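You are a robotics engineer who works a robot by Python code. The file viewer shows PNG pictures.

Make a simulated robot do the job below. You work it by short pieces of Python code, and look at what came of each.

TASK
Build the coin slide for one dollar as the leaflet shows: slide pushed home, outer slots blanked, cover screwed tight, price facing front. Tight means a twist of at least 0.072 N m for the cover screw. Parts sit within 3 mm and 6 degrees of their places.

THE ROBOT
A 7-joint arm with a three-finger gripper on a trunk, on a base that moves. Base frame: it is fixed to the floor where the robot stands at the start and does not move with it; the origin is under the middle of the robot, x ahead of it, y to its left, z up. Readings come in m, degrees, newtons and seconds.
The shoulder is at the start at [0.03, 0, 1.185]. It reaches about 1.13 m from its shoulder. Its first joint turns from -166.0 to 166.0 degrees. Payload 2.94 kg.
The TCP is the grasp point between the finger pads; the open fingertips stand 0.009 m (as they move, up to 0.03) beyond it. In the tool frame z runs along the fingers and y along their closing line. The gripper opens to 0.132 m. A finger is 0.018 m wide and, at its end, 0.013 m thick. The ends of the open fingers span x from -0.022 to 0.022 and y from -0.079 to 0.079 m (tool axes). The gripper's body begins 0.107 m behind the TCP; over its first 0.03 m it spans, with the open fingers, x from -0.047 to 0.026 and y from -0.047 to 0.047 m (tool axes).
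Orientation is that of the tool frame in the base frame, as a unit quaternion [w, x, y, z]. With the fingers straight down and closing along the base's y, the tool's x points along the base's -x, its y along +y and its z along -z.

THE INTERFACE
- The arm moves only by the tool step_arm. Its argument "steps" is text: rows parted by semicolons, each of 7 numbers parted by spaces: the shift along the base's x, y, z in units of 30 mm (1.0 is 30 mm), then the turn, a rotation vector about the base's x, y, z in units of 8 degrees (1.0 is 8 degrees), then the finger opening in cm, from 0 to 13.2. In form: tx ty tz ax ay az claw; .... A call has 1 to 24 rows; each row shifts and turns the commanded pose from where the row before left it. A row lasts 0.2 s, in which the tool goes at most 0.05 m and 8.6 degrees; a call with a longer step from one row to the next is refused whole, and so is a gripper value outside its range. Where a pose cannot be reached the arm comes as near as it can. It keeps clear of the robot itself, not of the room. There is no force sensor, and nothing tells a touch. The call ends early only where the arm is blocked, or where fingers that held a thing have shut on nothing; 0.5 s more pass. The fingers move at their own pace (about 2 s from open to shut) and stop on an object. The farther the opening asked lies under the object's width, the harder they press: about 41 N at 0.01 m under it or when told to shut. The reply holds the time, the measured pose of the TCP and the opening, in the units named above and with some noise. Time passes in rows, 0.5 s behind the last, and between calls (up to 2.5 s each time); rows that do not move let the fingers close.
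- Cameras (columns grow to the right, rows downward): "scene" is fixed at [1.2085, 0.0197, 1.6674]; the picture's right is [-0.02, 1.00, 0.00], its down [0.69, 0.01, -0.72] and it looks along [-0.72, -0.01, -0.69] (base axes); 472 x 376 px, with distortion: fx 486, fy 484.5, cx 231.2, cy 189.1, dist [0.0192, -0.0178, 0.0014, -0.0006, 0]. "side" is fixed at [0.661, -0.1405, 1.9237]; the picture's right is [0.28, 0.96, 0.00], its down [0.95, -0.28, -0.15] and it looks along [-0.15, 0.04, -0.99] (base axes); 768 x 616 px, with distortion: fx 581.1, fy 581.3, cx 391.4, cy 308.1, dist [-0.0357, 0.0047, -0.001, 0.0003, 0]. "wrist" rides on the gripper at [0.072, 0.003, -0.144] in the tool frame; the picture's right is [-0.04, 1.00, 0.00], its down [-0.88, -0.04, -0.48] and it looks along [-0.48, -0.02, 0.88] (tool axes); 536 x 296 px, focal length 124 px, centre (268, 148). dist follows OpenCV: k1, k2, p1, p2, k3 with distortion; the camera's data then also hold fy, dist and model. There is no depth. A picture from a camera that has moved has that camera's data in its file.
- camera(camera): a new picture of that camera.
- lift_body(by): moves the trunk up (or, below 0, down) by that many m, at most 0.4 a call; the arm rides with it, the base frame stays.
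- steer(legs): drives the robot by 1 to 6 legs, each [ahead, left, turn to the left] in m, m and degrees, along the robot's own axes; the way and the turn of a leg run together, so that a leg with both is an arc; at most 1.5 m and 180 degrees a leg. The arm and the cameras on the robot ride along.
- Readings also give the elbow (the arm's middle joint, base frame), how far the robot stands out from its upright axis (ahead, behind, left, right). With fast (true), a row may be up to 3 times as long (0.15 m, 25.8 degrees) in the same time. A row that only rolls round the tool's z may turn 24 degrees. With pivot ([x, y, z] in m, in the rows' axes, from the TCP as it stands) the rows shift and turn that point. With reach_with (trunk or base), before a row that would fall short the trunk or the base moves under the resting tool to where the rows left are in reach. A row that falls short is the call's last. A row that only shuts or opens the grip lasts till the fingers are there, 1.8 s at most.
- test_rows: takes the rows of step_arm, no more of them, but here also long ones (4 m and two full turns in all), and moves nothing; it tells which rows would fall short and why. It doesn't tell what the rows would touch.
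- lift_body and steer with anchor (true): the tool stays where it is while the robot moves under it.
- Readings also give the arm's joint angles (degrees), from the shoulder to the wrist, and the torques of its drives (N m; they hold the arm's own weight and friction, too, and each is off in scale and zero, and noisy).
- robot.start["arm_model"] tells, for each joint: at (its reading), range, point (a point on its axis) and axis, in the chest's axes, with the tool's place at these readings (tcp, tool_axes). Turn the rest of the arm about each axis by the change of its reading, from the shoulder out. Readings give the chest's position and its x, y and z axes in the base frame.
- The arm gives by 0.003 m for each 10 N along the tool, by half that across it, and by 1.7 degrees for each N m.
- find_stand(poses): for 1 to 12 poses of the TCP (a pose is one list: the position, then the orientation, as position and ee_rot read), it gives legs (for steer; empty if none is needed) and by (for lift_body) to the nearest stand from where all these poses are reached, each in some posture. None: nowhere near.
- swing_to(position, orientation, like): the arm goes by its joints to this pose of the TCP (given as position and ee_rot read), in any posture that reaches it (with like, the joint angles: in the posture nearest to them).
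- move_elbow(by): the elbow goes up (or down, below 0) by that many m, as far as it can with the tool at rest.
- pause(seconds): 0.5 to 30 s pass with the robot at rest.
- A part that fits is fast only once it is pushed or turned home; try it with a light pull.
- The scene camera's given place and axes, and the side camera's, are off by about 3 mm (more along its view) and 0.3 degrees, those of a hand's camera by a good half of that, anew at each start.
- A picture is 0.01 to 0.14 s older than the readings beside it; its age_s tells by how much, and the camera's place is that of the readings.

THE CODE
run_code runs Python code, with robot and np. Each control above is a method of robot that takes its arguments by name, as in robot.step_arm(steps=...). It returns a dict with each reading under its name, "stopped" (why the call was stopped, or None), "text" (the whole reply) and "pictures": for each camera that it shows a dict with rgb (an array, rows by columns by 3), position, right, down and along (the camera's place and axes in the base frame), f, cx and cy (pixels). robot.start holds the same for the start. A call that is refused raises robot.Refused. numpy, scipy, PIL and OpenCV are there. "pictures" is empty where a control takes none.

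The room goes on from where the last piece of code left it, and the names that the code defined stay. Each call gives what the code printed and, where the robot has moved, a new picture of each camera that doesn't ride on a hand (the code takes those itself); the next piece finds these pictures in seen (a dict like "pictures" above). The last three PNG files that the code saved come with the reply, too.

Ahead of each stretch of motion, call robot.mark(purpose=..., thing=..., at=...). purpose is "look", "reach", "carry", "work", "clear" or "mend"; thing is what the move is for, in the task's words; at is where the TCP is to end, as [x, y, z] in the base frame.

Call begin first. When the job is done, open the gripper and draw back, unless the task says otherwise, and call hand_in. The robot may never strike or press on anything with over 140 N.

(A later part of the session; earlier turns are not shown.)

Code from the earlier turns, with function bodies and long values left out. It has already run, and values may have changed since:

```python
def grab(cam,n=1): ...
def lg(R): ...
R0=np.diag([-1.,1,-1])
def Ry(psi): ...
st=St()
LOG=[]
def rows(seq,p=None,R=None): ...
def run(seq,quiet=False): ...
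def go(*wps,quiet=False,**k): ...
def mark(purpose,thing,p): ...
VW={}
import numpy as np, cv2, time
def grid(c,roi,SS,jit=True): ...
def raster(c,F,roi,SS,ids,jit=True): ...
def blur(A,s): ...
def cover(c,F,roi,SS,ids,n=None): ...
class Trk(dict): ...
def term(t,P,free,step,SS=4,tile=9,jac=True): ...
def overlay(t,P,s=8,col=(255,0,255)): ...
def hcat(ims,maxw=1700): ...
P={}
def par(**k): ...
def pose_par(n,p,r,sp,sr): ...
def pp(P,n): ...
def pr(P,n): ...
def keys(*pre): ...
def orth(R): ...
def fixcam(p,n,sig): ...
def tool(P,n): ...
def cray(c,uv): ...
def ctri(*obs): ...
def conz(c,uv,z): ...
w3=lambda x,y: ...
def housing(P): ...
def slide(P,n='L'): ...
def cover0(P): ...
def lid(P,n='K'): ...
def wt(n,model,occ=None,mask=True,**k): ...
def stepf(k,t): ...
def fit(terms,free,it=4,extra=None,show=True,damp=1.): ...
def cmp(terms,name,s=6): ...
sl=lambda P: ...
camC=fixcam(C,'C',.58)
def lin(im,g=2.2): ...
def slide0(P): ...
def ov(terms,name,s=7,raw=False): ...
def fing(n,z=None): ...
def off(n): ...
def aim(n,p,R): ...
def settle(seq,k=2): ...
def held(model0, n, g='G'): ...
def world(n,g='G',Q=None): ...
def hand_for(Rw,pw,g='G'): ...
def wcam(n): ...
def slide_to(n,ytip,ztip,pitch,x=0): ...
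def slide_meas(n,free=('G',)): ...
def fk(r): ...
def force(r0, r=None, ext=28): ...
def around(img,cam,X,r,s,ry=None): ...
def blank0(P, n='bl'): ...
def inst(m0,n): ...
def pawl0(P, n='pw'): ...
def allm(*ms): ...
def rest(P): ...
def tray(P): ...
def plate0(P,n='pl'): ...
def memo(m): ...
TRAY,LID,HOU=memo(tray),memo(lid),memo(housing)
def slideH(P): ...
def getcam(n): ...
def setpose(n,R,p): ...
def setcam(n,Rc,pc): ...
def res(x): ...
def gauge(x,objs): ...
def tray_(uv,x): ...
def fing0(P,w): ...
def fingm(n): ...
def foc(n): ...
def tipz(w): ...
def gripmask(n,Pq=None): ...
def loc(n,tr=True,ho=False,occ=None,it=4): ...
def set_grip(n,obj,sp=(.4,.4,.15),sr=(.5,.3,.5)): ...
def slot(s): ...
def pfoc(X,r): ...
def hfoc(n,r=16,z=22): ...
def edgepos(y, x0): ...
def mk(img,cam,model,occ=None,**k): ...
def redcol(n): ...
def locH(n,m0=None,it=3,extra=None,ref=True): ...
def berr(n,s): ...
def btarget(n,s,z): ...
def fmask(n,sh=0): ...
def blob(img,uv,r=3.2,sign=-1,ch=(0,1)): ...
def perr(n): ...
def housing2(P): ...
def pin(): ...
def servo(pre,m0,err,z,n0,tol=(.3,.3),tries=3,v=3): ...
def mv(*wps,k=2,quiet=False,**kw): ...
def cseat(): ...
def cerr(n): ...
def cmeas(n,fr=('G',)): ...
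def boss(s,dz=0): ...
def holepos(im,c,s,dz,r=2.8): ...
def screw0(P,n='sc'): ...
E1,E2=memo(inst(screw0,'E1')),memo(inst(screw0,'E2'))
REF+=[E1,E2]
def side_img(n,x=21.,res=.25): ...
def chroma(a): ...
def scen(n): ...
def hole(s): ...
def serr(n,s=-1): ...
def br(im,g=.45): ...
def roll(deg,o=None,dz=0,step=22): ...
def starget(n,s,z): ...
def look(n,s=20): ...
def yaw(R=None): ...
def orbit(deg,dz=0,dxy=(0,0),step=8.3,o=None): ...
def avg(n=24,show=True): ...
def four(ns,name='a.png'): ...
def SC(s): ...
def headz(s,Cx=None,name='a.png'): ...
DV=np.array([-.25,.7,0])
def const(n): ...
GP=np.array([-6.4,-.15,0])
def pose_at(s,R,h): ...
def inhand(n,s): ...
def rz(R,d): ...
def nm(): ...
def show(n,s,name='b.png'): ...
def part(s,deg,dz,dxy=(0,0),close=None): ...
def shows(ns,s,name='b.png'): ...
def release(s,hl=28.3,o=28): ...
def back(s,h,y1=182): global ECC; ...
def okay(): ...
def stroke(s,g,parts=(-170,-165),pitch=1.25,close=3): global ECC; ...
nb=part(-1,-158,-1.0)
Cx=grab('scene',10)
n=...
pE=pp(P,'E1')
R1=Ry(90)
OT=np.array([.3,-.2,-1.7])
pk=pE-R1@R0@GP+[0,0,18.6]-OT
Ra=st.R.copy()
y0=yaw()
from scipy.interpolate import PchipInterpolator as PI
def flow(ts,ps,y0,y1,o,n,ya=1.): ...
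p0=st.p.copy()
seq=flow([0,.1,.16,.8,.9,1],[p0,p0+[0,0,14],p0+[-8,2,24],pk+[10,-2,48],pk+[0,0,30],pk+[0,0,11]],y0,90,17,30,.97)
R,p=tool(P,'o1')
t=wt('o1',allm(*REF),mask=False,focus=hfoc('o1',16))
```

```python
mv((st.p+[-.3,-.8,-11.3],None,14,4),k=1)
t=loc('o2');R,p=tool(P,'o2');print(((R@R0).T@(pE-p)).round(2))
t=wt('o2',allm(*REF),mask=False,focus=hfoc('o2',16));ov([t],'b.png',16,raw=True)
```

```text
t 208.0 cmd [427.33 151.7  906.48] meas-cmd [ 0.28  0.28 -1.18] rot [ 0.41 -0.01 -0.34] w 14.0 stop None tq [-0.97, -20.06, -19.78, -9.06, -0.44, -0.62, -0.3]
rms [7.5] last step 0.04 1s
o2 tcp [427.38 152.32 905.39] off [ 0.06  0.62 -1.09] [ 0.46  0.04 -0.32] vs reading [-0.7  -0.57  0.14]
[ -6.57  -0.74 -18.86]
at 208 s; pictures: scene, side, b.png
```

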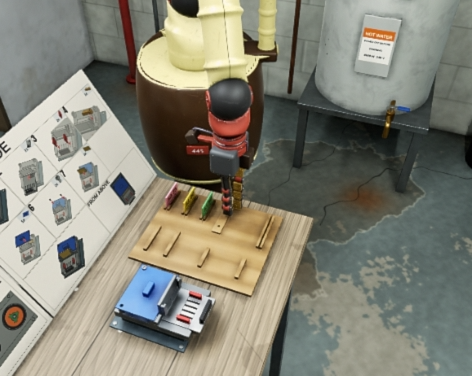

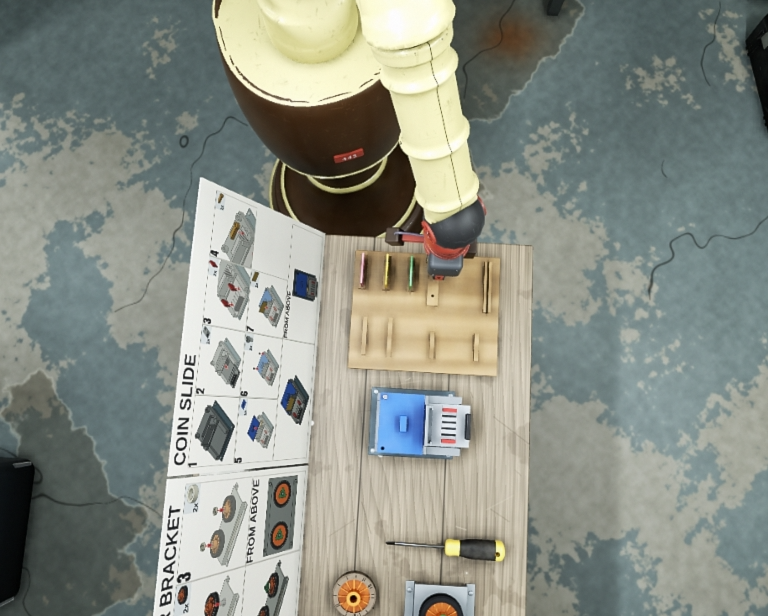

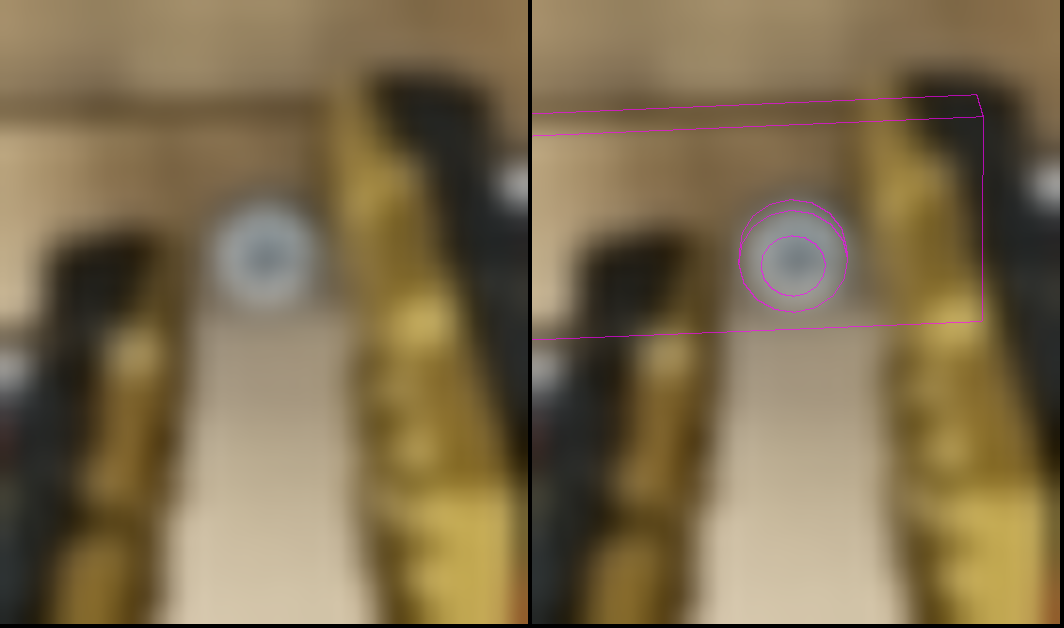

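```python
run([(st.p.copy(),st.R.copy(),3)])
t=loc('o3');R,p=tool(P,'o3');print(((R@R0).T@(pE-p)).round(2));set_grip('o3','E1')
assert abs(st.r['gripper_width']-.0087)<.0008
REF.remove(E1)
mark('carry','cover screw',hole(1)+[-6.6,0,28])
go((st.p+[0,0,13],None,None,3.3))
loc('o4')
ts=[wt(n,allm(TRAY,held(screw0,n)),mask=False,focus=hfoc(n,12)) for n in('o3','o4')]
for t in ts:t['raw']=br(t['raw'],.8)
ov(ts,'b.png',14,raw=True)
Cx=grab('scene',10);t=mk(Cx,camC,allm(TRAY,held(screw0,'o4')),focus=hfoc('o4',20));ov([t],'a.png',18,raw=True)
```

```text
t 209.3 cmd [427.33 151.7  906.48] meas-cmd [ 0.88  0.07 -0.68] rot [ 0.39  0.15 -0.34] w 8.7 stop None tq [-0.43, -20.06, -20.23, -7.94, -0.3, -0.46, -0.43]
rms [7.3] last step 0.03 1s
o3 tcp [427.54 152.57 905.45] off [ 0.21  0.88 -1.03] [ 0.47  0.34 -0.32] vs reading [ 0.05 -0.32 -0.75]
[ -6.83  -0.69 -18.91]
grip [ -6.8282  -0.6909 -18.911 ] [ -0.6751   0.0649 -90.2012]
t 210.5 cmd [427.33 151.7  919.48] meas-cmd [-0.67  0.59 -2.18] rot [ 0.32  0.05 -0.34] w 8.7 stop None tq [-1.0, -18.75, -19.88, -8.73, -0.28, -0.41, -0.36]
rms [7.8] last step 0.06 1s
o4 tcp [427.57 151.31 918.75] off [ 0.24 -0.38 -0.74] [ 0.43  0.18 -0.35] vs reading [ 0.47 -0.04 -0.21]
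at 211 s; pictures: scene, side, b.png, a.png
```

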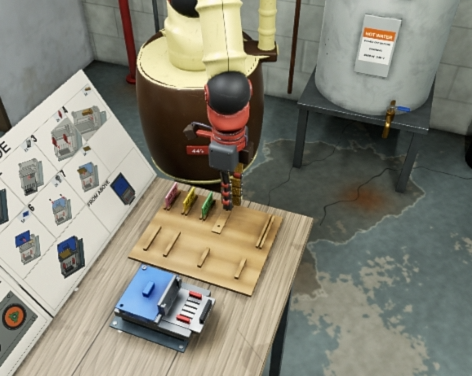

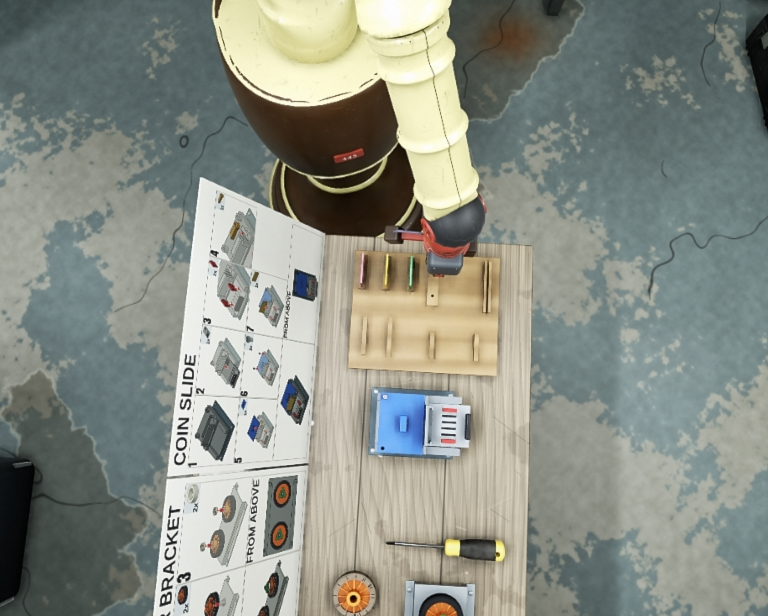

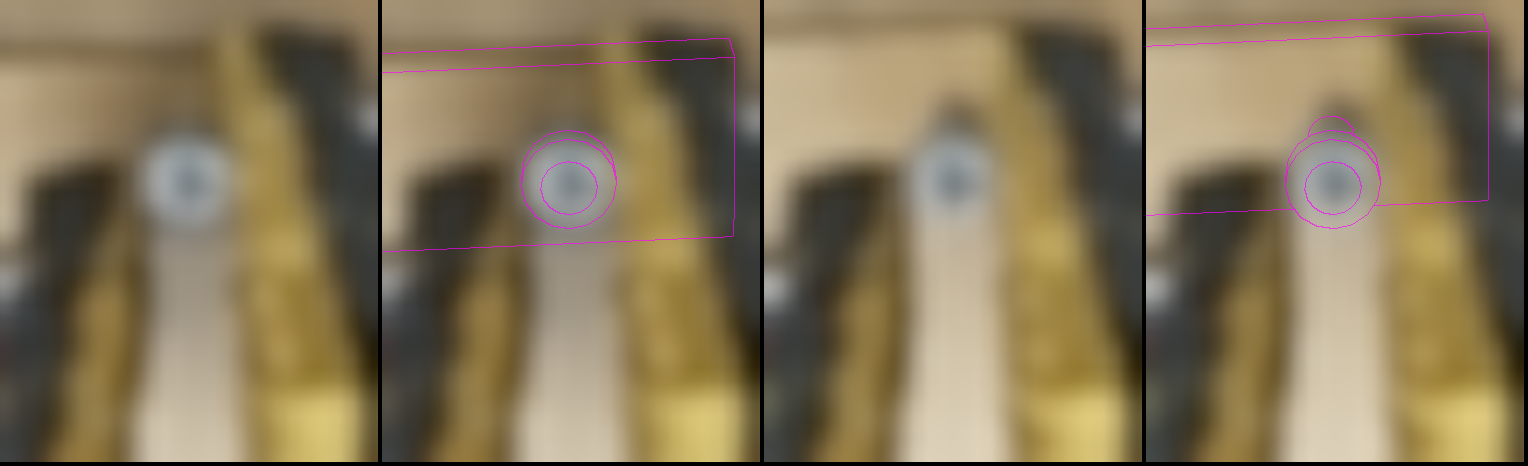

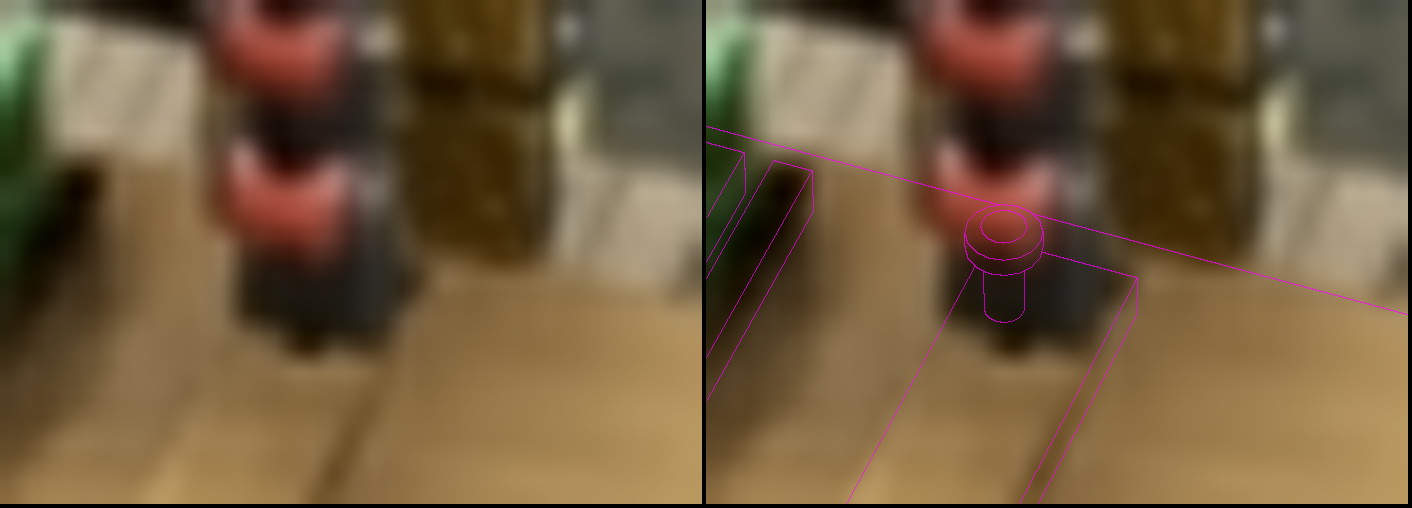

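```python
setpose('G',np.eye(3),np.array([-6.85,-.35,-18.9]))
ECC=pp(P,'G')+DV;OFF=np.array([-.4,0,-.8]);R1=Ry(181)
p1=pose_at(1,R1,33.3+6);p0=st.p.copy()
seq=flow([0,.2,.55,.86,1],[p0,p0+[22,-3,34],(p0+p1)/2+[20,0,44],p1+[-10,2,14],p1],90,181,3,14,.93)
print([np.linalg.norm(b[0]-a[0]).round() for a,b in zip(seq,seq[1:])],robot.test_rows(steps=rows(seq))['text'])
run(settle(seq,1));back.free=st.r
locH('o5',screw0);serr('o5',1);inhand('o5',1);look('o5',18)
```

```text
[np.float64(15.0), np.float64(16.0), np.float64(25.0), np.float64(35.0), np.float64(40.0), np.float64(39.0), np.float64(34.0), np.float64(37.0), np.float64(38.0), np.float64(31.0), np.float64(18.0), np.float64(9.0), np.float64(10.0)] every row is in reach
t 214.0 cmd [743.88  68.74 983.07] meas-cmd [-1.4  -0.89 -0.17] rot [ 0.15 -0.21 -0.22] w 8.7 stop None tq [-1.29, -31.95, -25.31, -12.01, -0.25, -0.42, -0.34]
rms [12.2, 8.4] last step 0.06 1s
screw tip [-0.86 -0.61 26.12] tilt [-0.2 -0.1] off [-1.14 -1.33  0.39] tcp over cover 59.39 w 8.7
o5 hole in hand [ -7.66  -0.89 -59.42] want [-6.4  -0.15] const [-1.4  -0.63  0.39] w 8.7 j7 -167.1
at 214 s; pictures: scene, side, a.png
```

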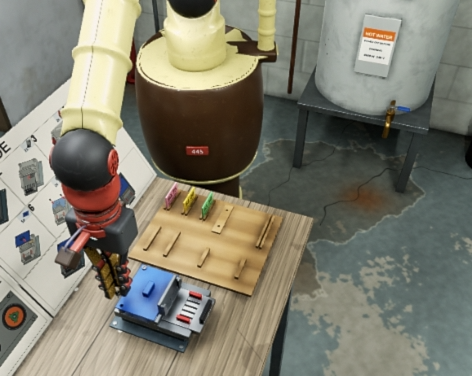

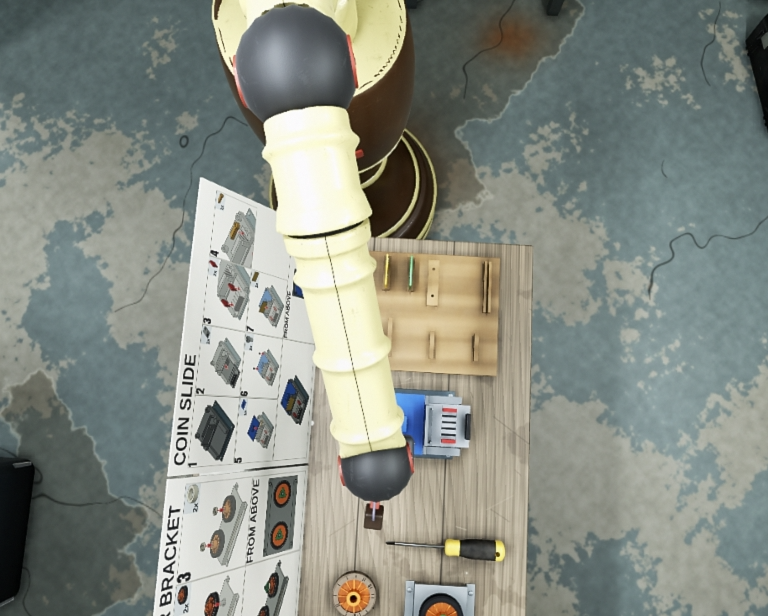

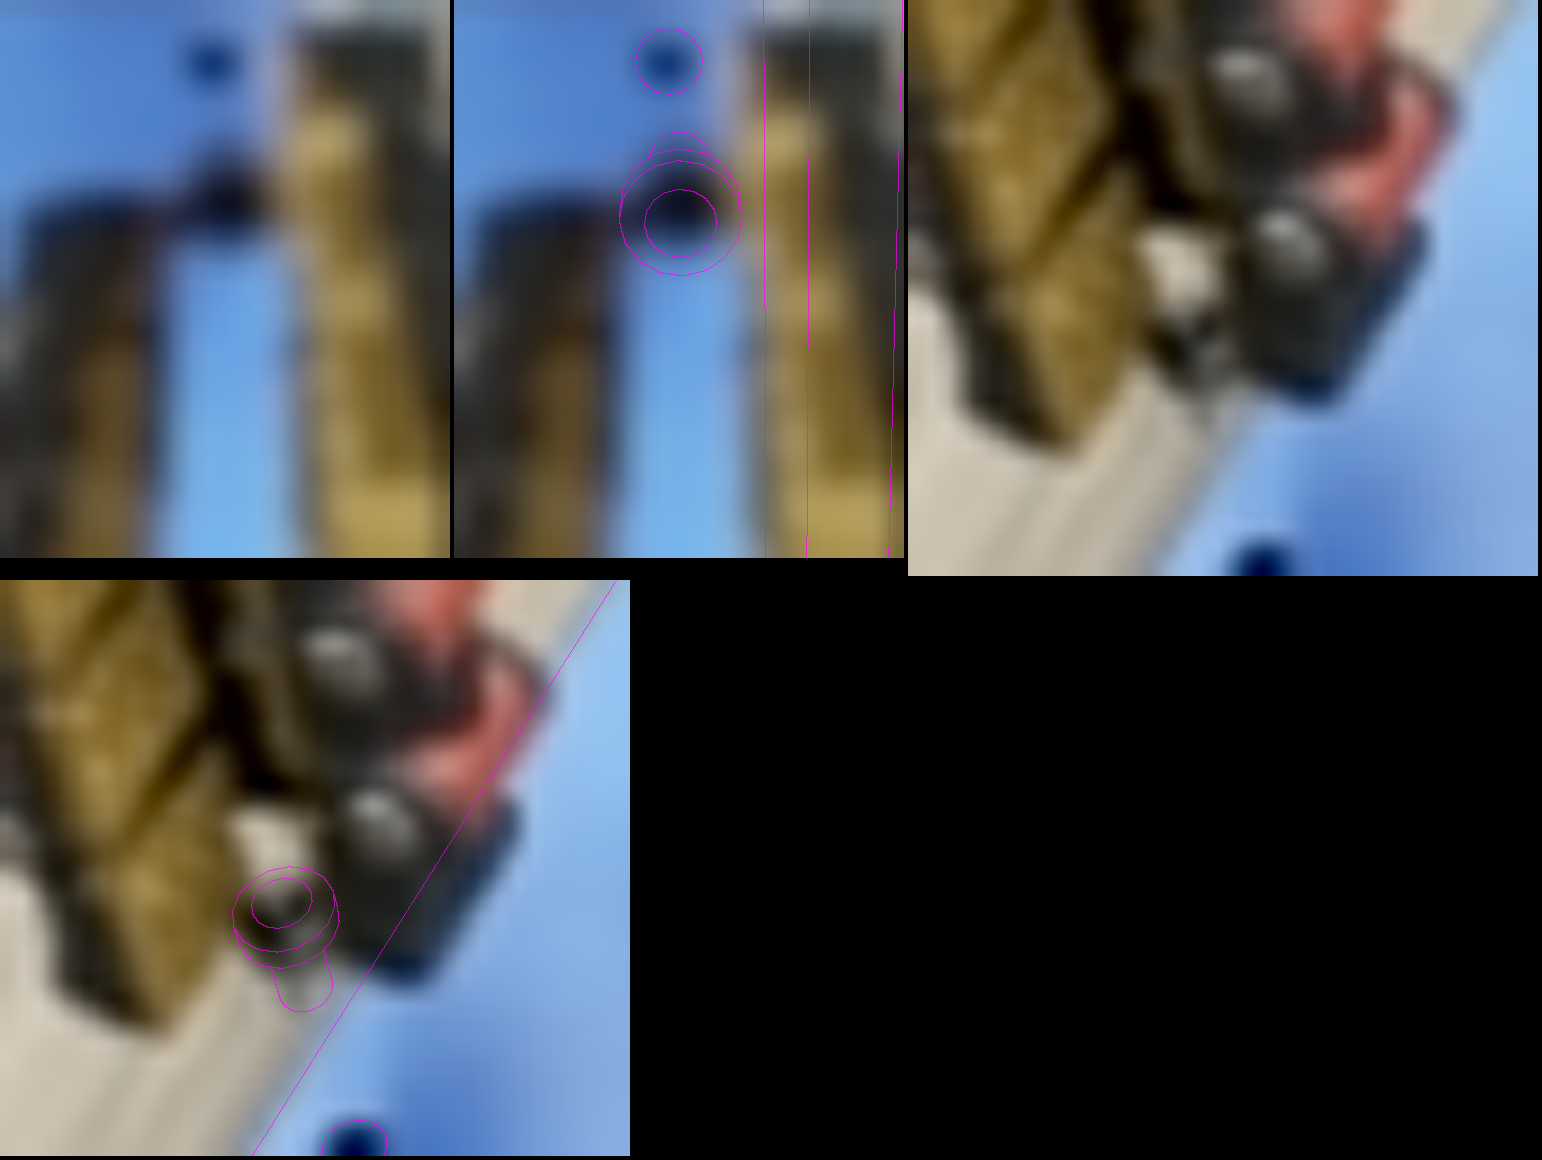

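```python
ECC[2]=0
mv((starget('o5',1,3.2),None,None,7),k=1);back.free=st.r
locH('o6',screw0);serr('o6',1);inhand('o6',1);look('o6',16)
```

```text
t 215.4 cmd [744.77  69.34 960.16] meas-cmd [-1.64 -0.31 -1.26] rot [ 0.15 -0.21 -0.33] w 8.7 stop None tq [-1.21, -32.5, -24.62, -12.19, -0.33, -0.65, -0.33]
rms [13.6, 10.7] last step 0.03 1s
screw tip [0.76 0.27 2.23] tilt [-0.18 -0.12] off [-0.38 -1.07 -0.58] tcp over cover 35.50 w 8.7
o6 hole in hand [ -6.08  -0.09 -35.52] want [-6.4  -0.15] const [-0.64 -0.38 -0.58] w 8.7 j7 -167.1
at 215 s; pictures: scene, side, a.png
```

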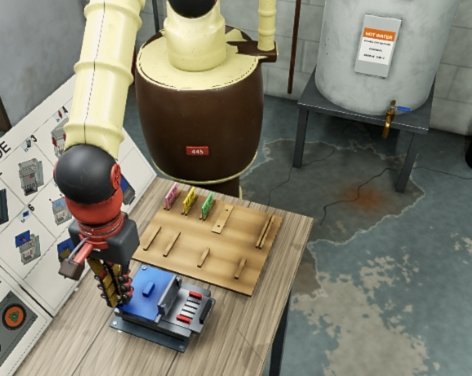

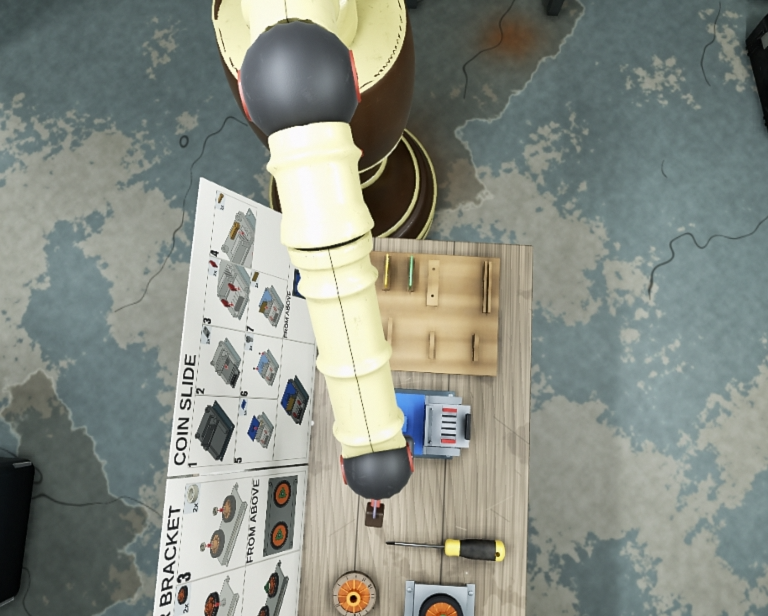

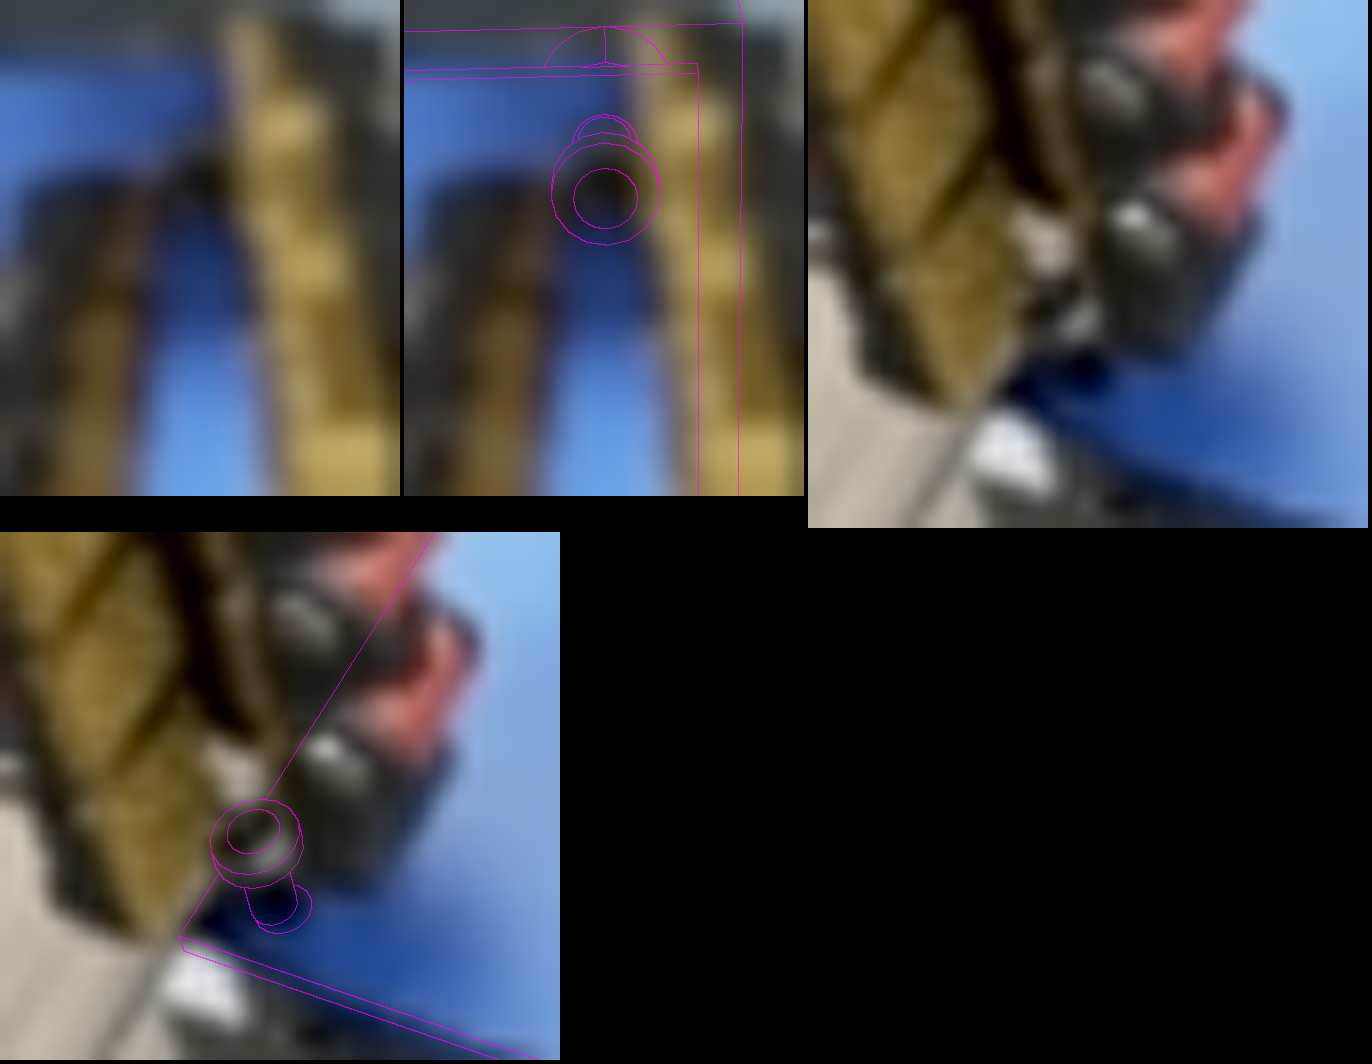

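```python
mv((st.p+[-.6,-.2,-1.2],None,None,1.5),k=1);back.free=st.r
locH('o7',screw0);e=serr('o7',1)
if np.hypot(e[0]+.1,e[1])<.4:
    mv((st.p+[0,0,-4.4],None,None,1.1),k=1)
    locH('o8',screw0);serr('o8',1);print(force(back.free));look('o8',16)
```

```text
t 216.0 cmd [744.17  69.14 958.96] meas-cmd [-1.13 -0.46 -1.06] rot [ 0.15 -0.21 -0.33] w 8.7 stop None tq [-1.52, -32.93, -24.99, -12.21, -0.28, -0.64, -0.37]
rms [13.7, 11.0] last step 0.05 1s
screw tip [-0.04  0.79  0.51] tilt [-0.19 -0.13] off [-0.57 -0.34 -1.1 ] tcp over cover 33.79 w 8.7
at 216 s; pictures: scene, side
```

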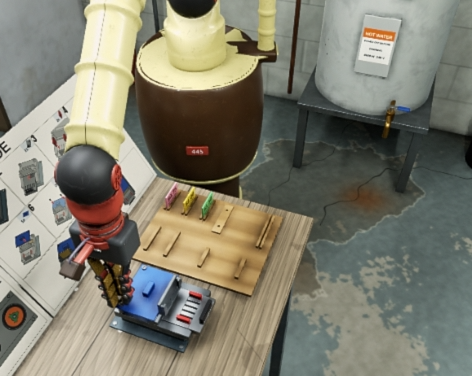

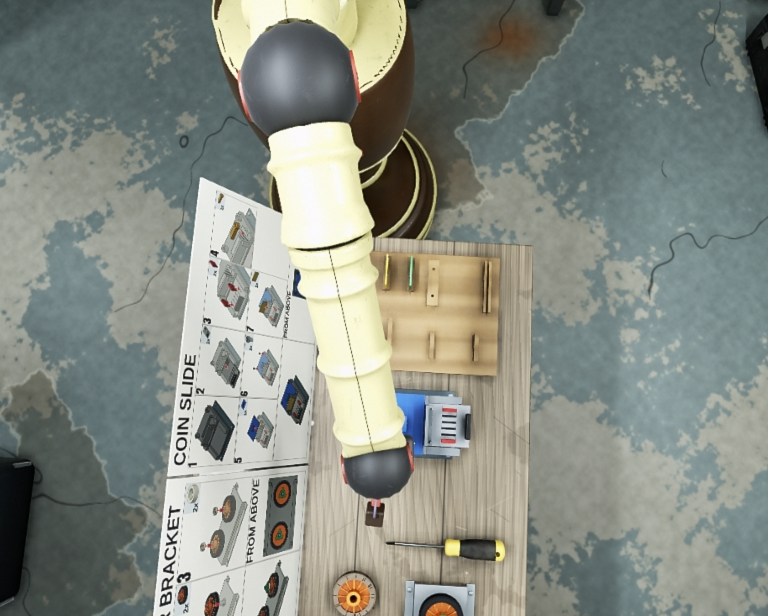

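```python
mv((st.p+[0,-.6,-.1],None,None,1.5),k=1)
locH('o8',screw0);e=serr('o8',1)
if np.hypot(e[0]+.1,e[1])<.45:
    mv((st.p+[0,0,-4.4],None,None,1.1),k=1)
    locH('o9',screw0);serr('o9',1);print(force(back.free));look('o9',16)
```

```text
t 216.4 cmd [744.17  68.54 958.86] meas-cmd [-0.81 -0.17 -1.06] rot [ 0.15 -0.21 -0.33] w 8.7 stop None tq [-0.81, -32.36, -24.93, -12.33, -0.25, -0.64, -0.46]
rms [12.5, 10.2] last step 0.03 1s
screw tip [0.4  0.28 0.74] tilt [-0.2  -0.16] off [-0.14 -0.29 -0.77] tcp over cover 34.01 w 8.7
at 216 s; pictures: scene, side
```

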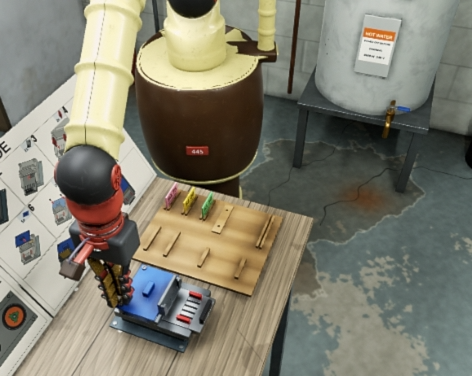

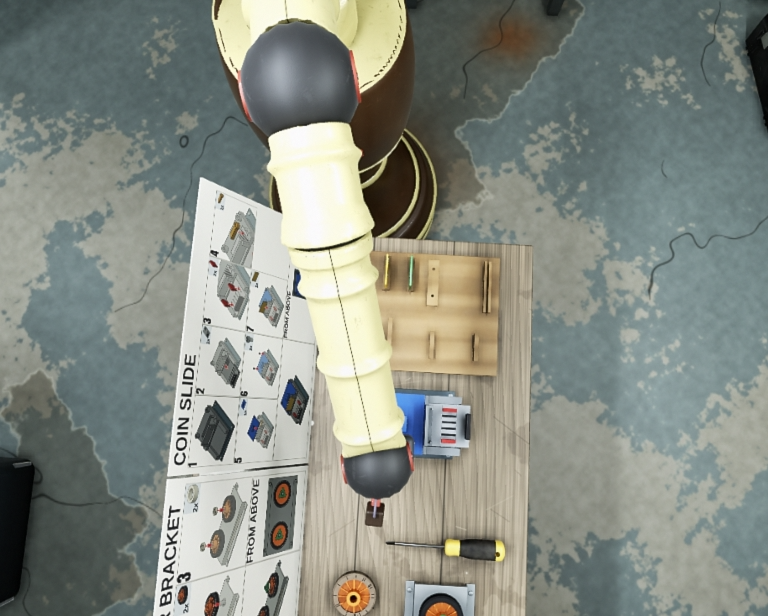

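```python
p0=st.p+[-.35,-.2,0]
mv((p0+[0,0,-.6],None,None,1.1),(p0+[0,0,-3.8],None,None,1.1),k=1,blend=False)
locH('o9',screw0);serr('o9',1);print(force(back.free));look('o9',16)
```

```text
t 217.6 cmd [743.82  68.34 955.06] meas-cmd [ 1.25 -0.01 -1.36] rot [ 0.13 -0.09 -0.33] w 8.7 stop None tq [-1.67, -32.71, -25.67, -12.29, -0.35, -0.7, -0.38]
rms [15.1, 11.3] last step 0.15 1s
screw tip [ 0.89 -0.49 -3.74] tilt [-0.14 -0.23] off [ 0.73 -0.91 -1.45] tcp over cover 29.54 w 8.7
[-0.2  0.1 -0.2]
at 218 s; pictures: scene, side, a.png
```

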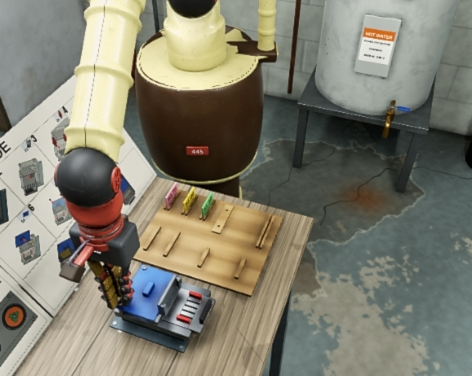

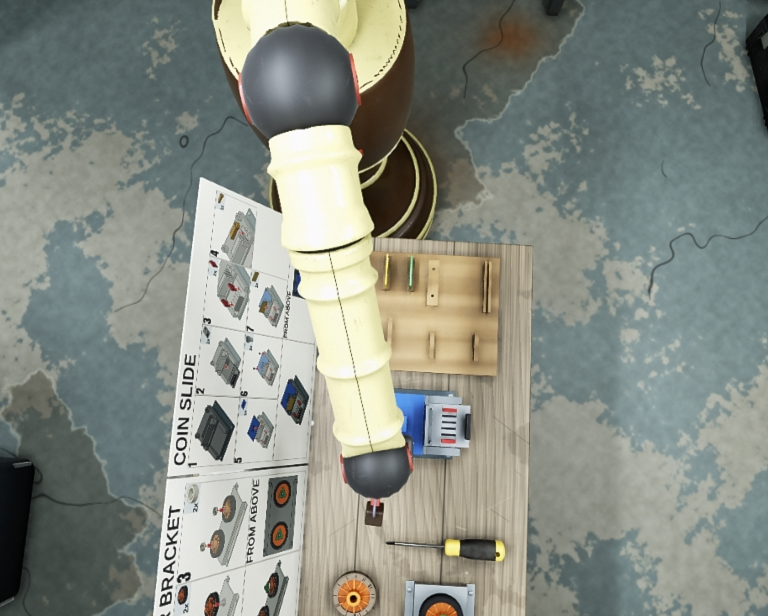

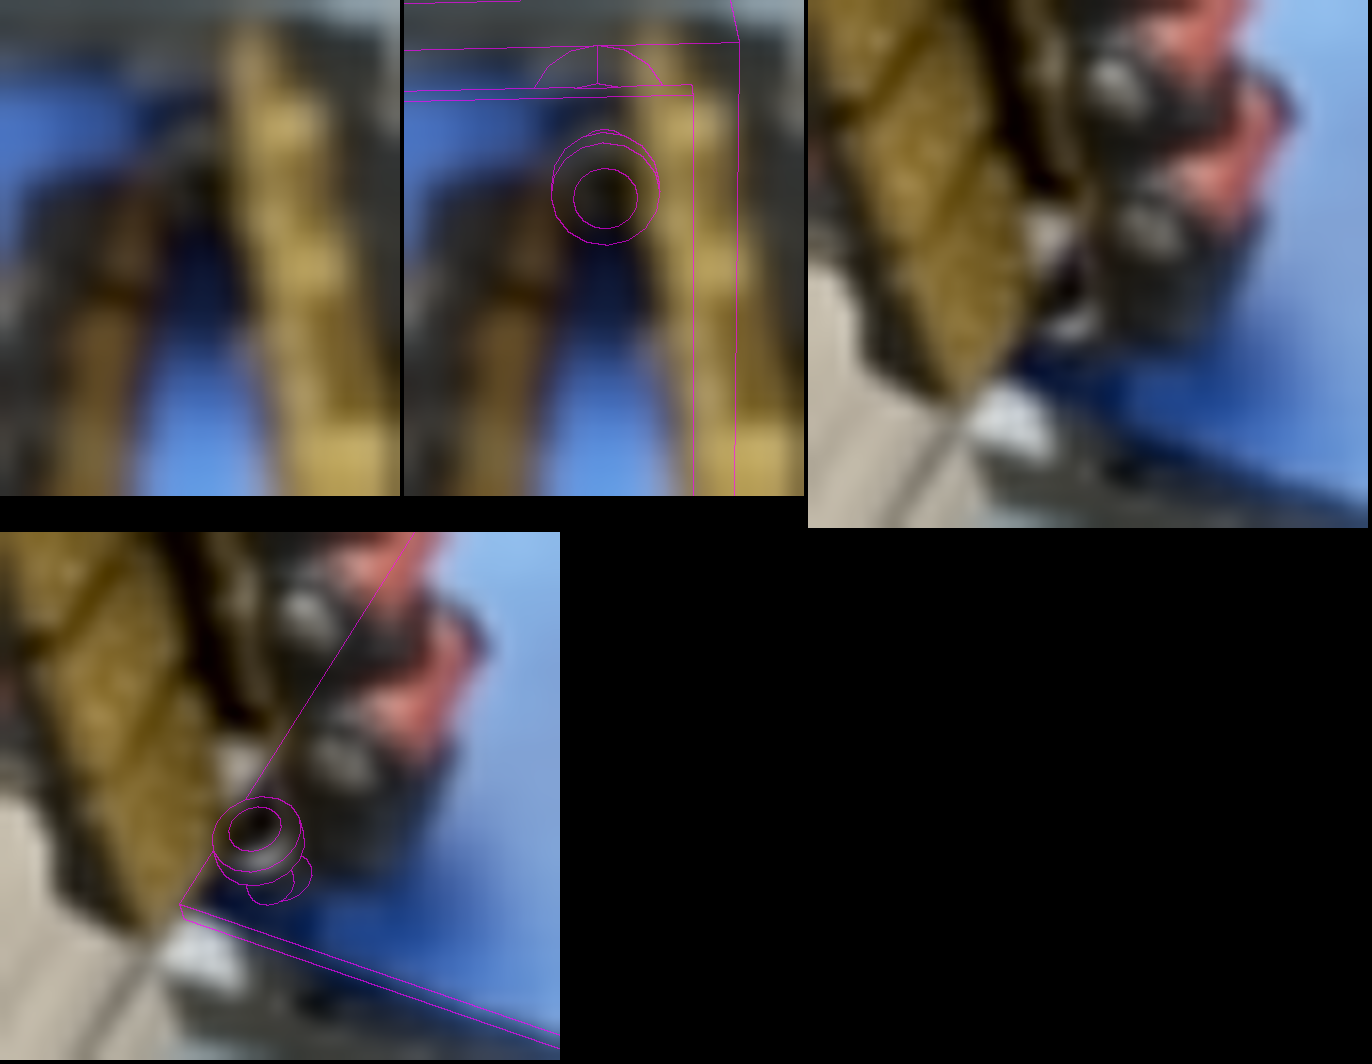

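```python
back.free=st.r
p0=st.p+[-.5,.3,0]
mv((p0+[0,0,-.6],None,None,1.1),(p0+[0,0,-3.7],None,None,1.1),k=0,blend=False)
locH('o10',screw0);serr('o10',1);inhand('o10',1);print(force(back.free));look('o10',16)
```

```text
t 218.6 cmd [743.32  68.64 951.36] meas-cmd [-0.07  1.28 -0.56] rot [ 0.13 -0.09 -0.33] w 8.7 stop None tq [-1.63, -31.88, -25.34, -13.88, -0.15, -1.06, -0.32]
rms [13.6, 12.3] last step 0.14 1s
screw tip [-0.38  0.16 -6.72] tilt [-0.11 -0.11] off [-0.01 -0.47 -0.72] tcp over cover 26.56 w 8.7
o10 hole in hand [ -7.24  -0.2  -26.58] want [-6.4  -0.15] const [-0.27  0.23 -0.72] w 8.7 j7 -167.0
[-1.1 -0.9  0.7]
at 219 s; pictures: scene, side, a.png
```

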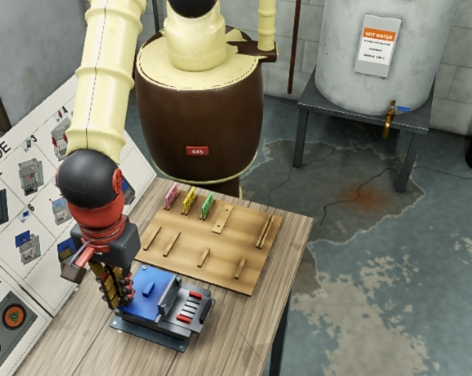

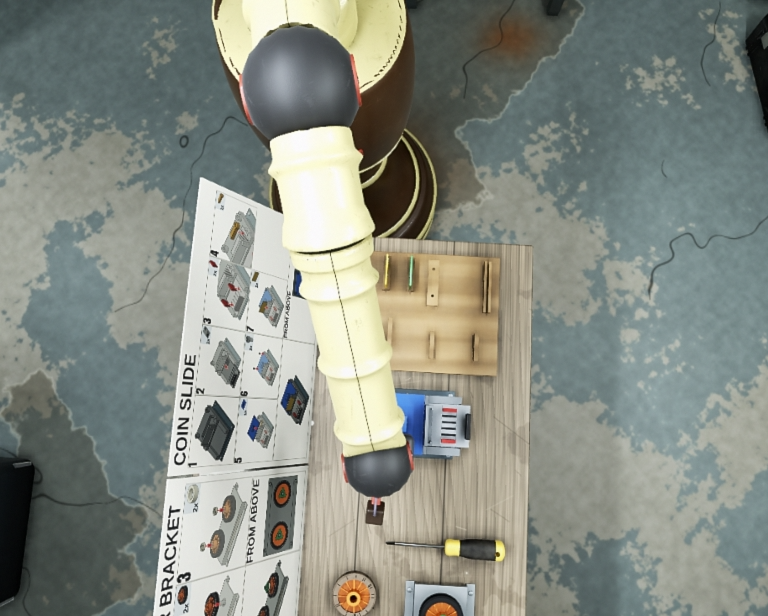

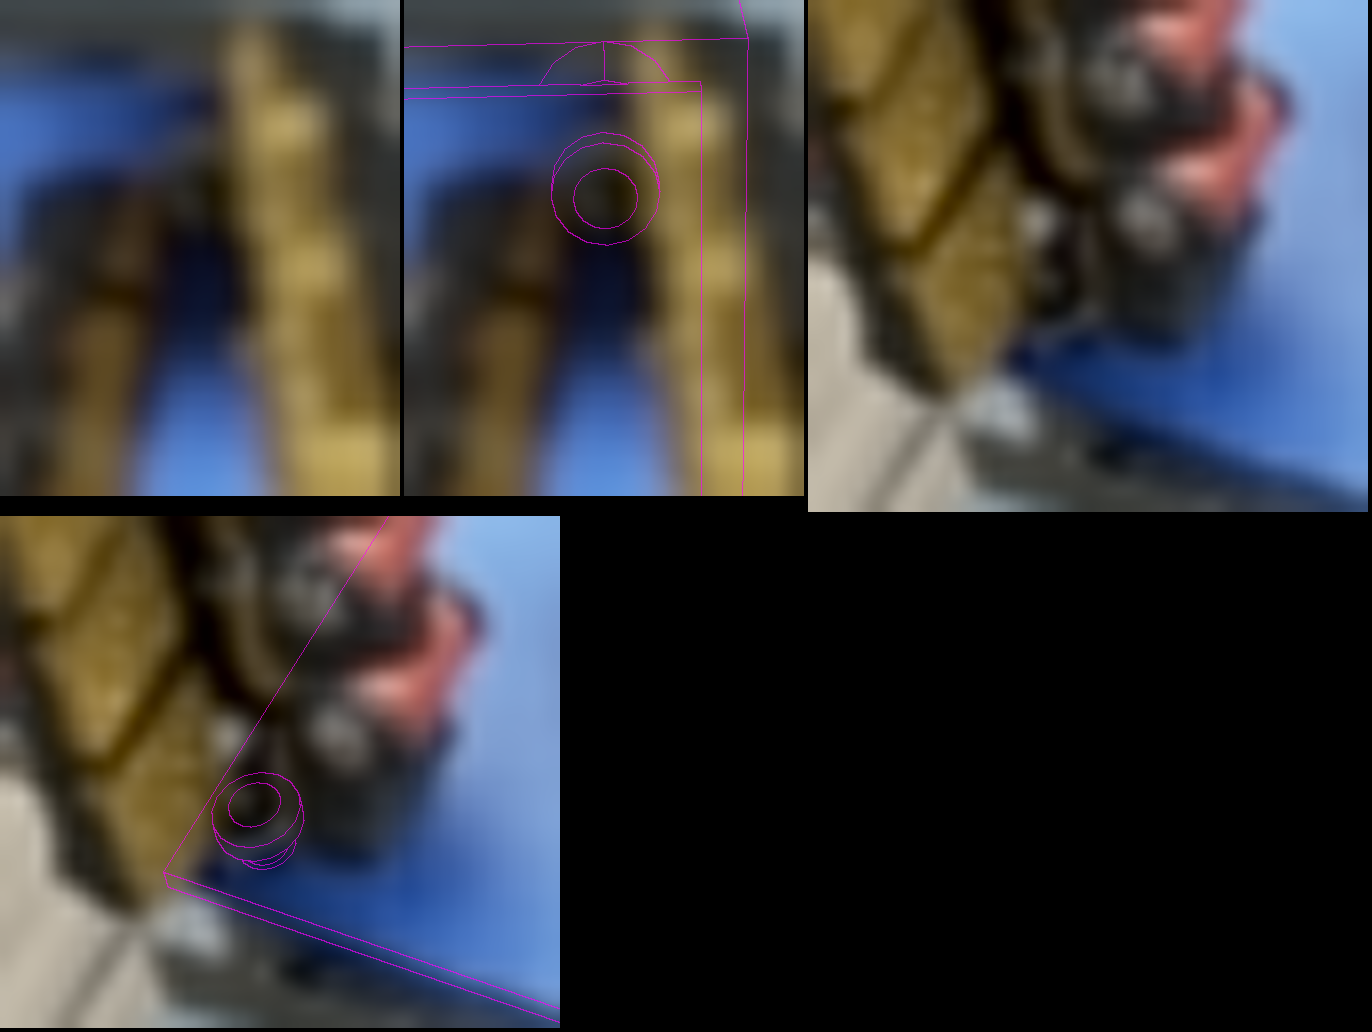

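```python
P['zB']=7.4;ECC=np.array([-7.0,-.25,0])+DV
na=part(1,-175,-1.4)
if okay(): nb=part(1,-160,-.4);shows([na,nb],1)
```

```text
t 223.6 cmd [757.83  68.63 949.96] meas-cmd [0.38 0.58 0.44] rot [ 0.34  0.07 -0.47] w 8.4 stop None tq [-0.15, -31.86, -23.94, -11.71, -0.97, -1.32, -0.33]
rms [12.8, 6.4] last step 0.53 1s
n12 hole in hand [ -7.25  -0.06 -25.97] want [-6.4  -0.15] const [ 0.35 -0.18  0.07] w 8.4 j7 7.6
force [-2.5  1.8  3.4] t7 -0.33
t 227.9 cmd [743.86  65.54 949.56] meas-cmd [-0.01 -0.39 -0.56] rot [ 0.02  0.26 -0.15] w 8.4 stop None tq [-1.66, -30.88, -24.35, -12.19, -0.19, -1.95, -0.5]
rms [13.9, 12.6] last step 0.49 1s
n13 hole in hand [ -8.09  -0.28 -25.71] want [-6.4  -0.15] const [-0.82 -0.39  0.25] w 8.4 j7 167.5
force [-3.9 -1.5  4.9] t7 -0.5
at 228 s; pictures: scene, side, b.png
```

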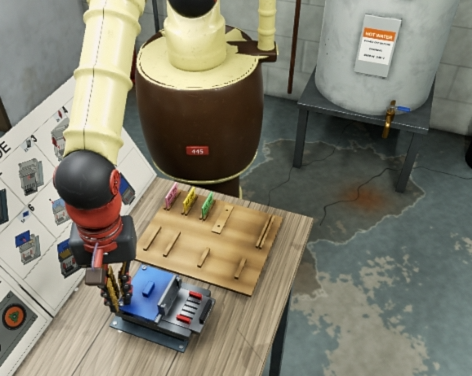

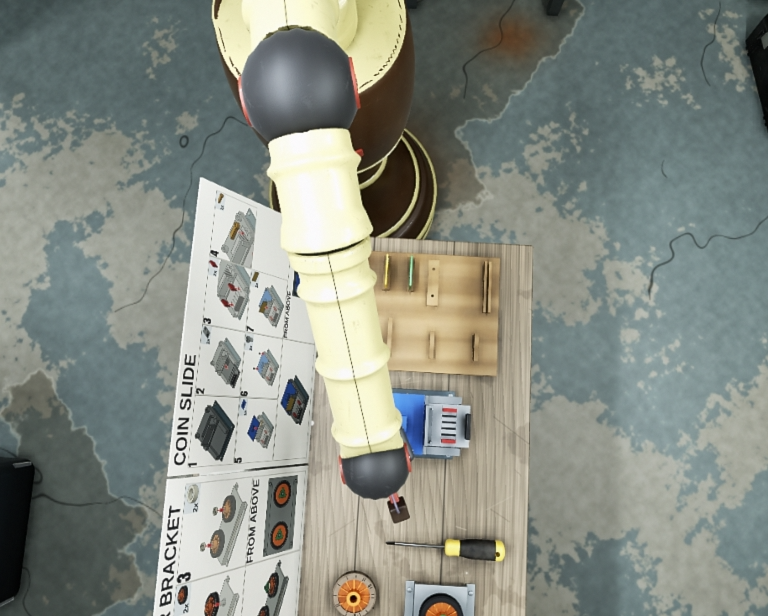

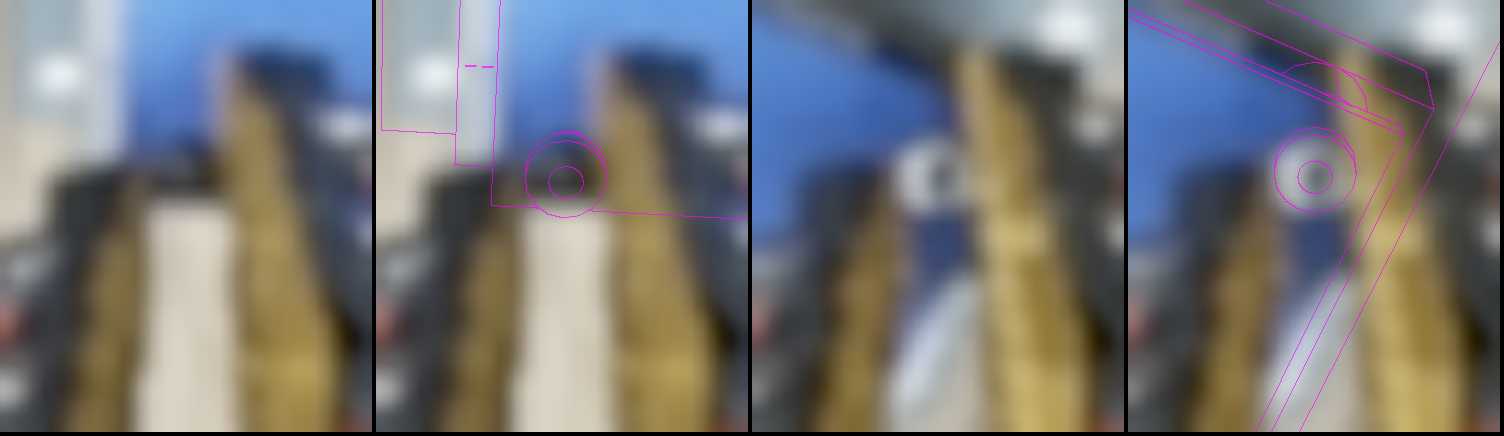

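```python
OFF=np.array([-.1,-.1,-1.0]);GP=np.array([6.9,-.15,0]);ECC=GP+DV;P['zB']=6.9
Ra=st.R.copy();tot=182-yaw();R1=rz(Ra,tot);p1=pose_at(1,R1,26.6);pm=st.p.copy();pm[2]=p1[2]+.2
pc=np.r_[(hole(1)-OFF)[:2],pm[2]];mark('reach','cover screw',p1)
n=int(np.ceil((tot-32)/23.5))
seq=[(pm,Ra,13),(pm,Ra,17)]+[(pm+(pc-pm)*(i+1)/2,rz(Ra,8*(i+1)),17) for i in range(2)]+[(pc,rz(Ra,16+(tot-32)*(i+1)/n),17) for i in range(n)]+[(pc+(p1-pc)*(i+1)/2,rz(Ra,tot-16+8*(i+1)),17) for i in range(2)]
run(settle(seq,1));n=nm();locH(n);g=inhand(n,1);show(n,1);back.free=st.r
```

```text
t 232.2 cmd [757.31  69.4  951.67] meas-cmd [ 1.22 -0.19 -2.37] rot [ 0.13 -0.09 -0.16] w 16.6 stop None tq [-2.44, -34.27, -24.88, -11.87, -0.27, -0.6, -0.34]
rms [13.3, 16.1] last step 0.13 1s
n14 hole in hand [  8.51   0.55 -25.32] want [ 6.9  -0.15] const [ 1.47  0.63 -2.28] w 16.6 j7 -168.4
at 232 s; pictures: scene, side, b.png
```

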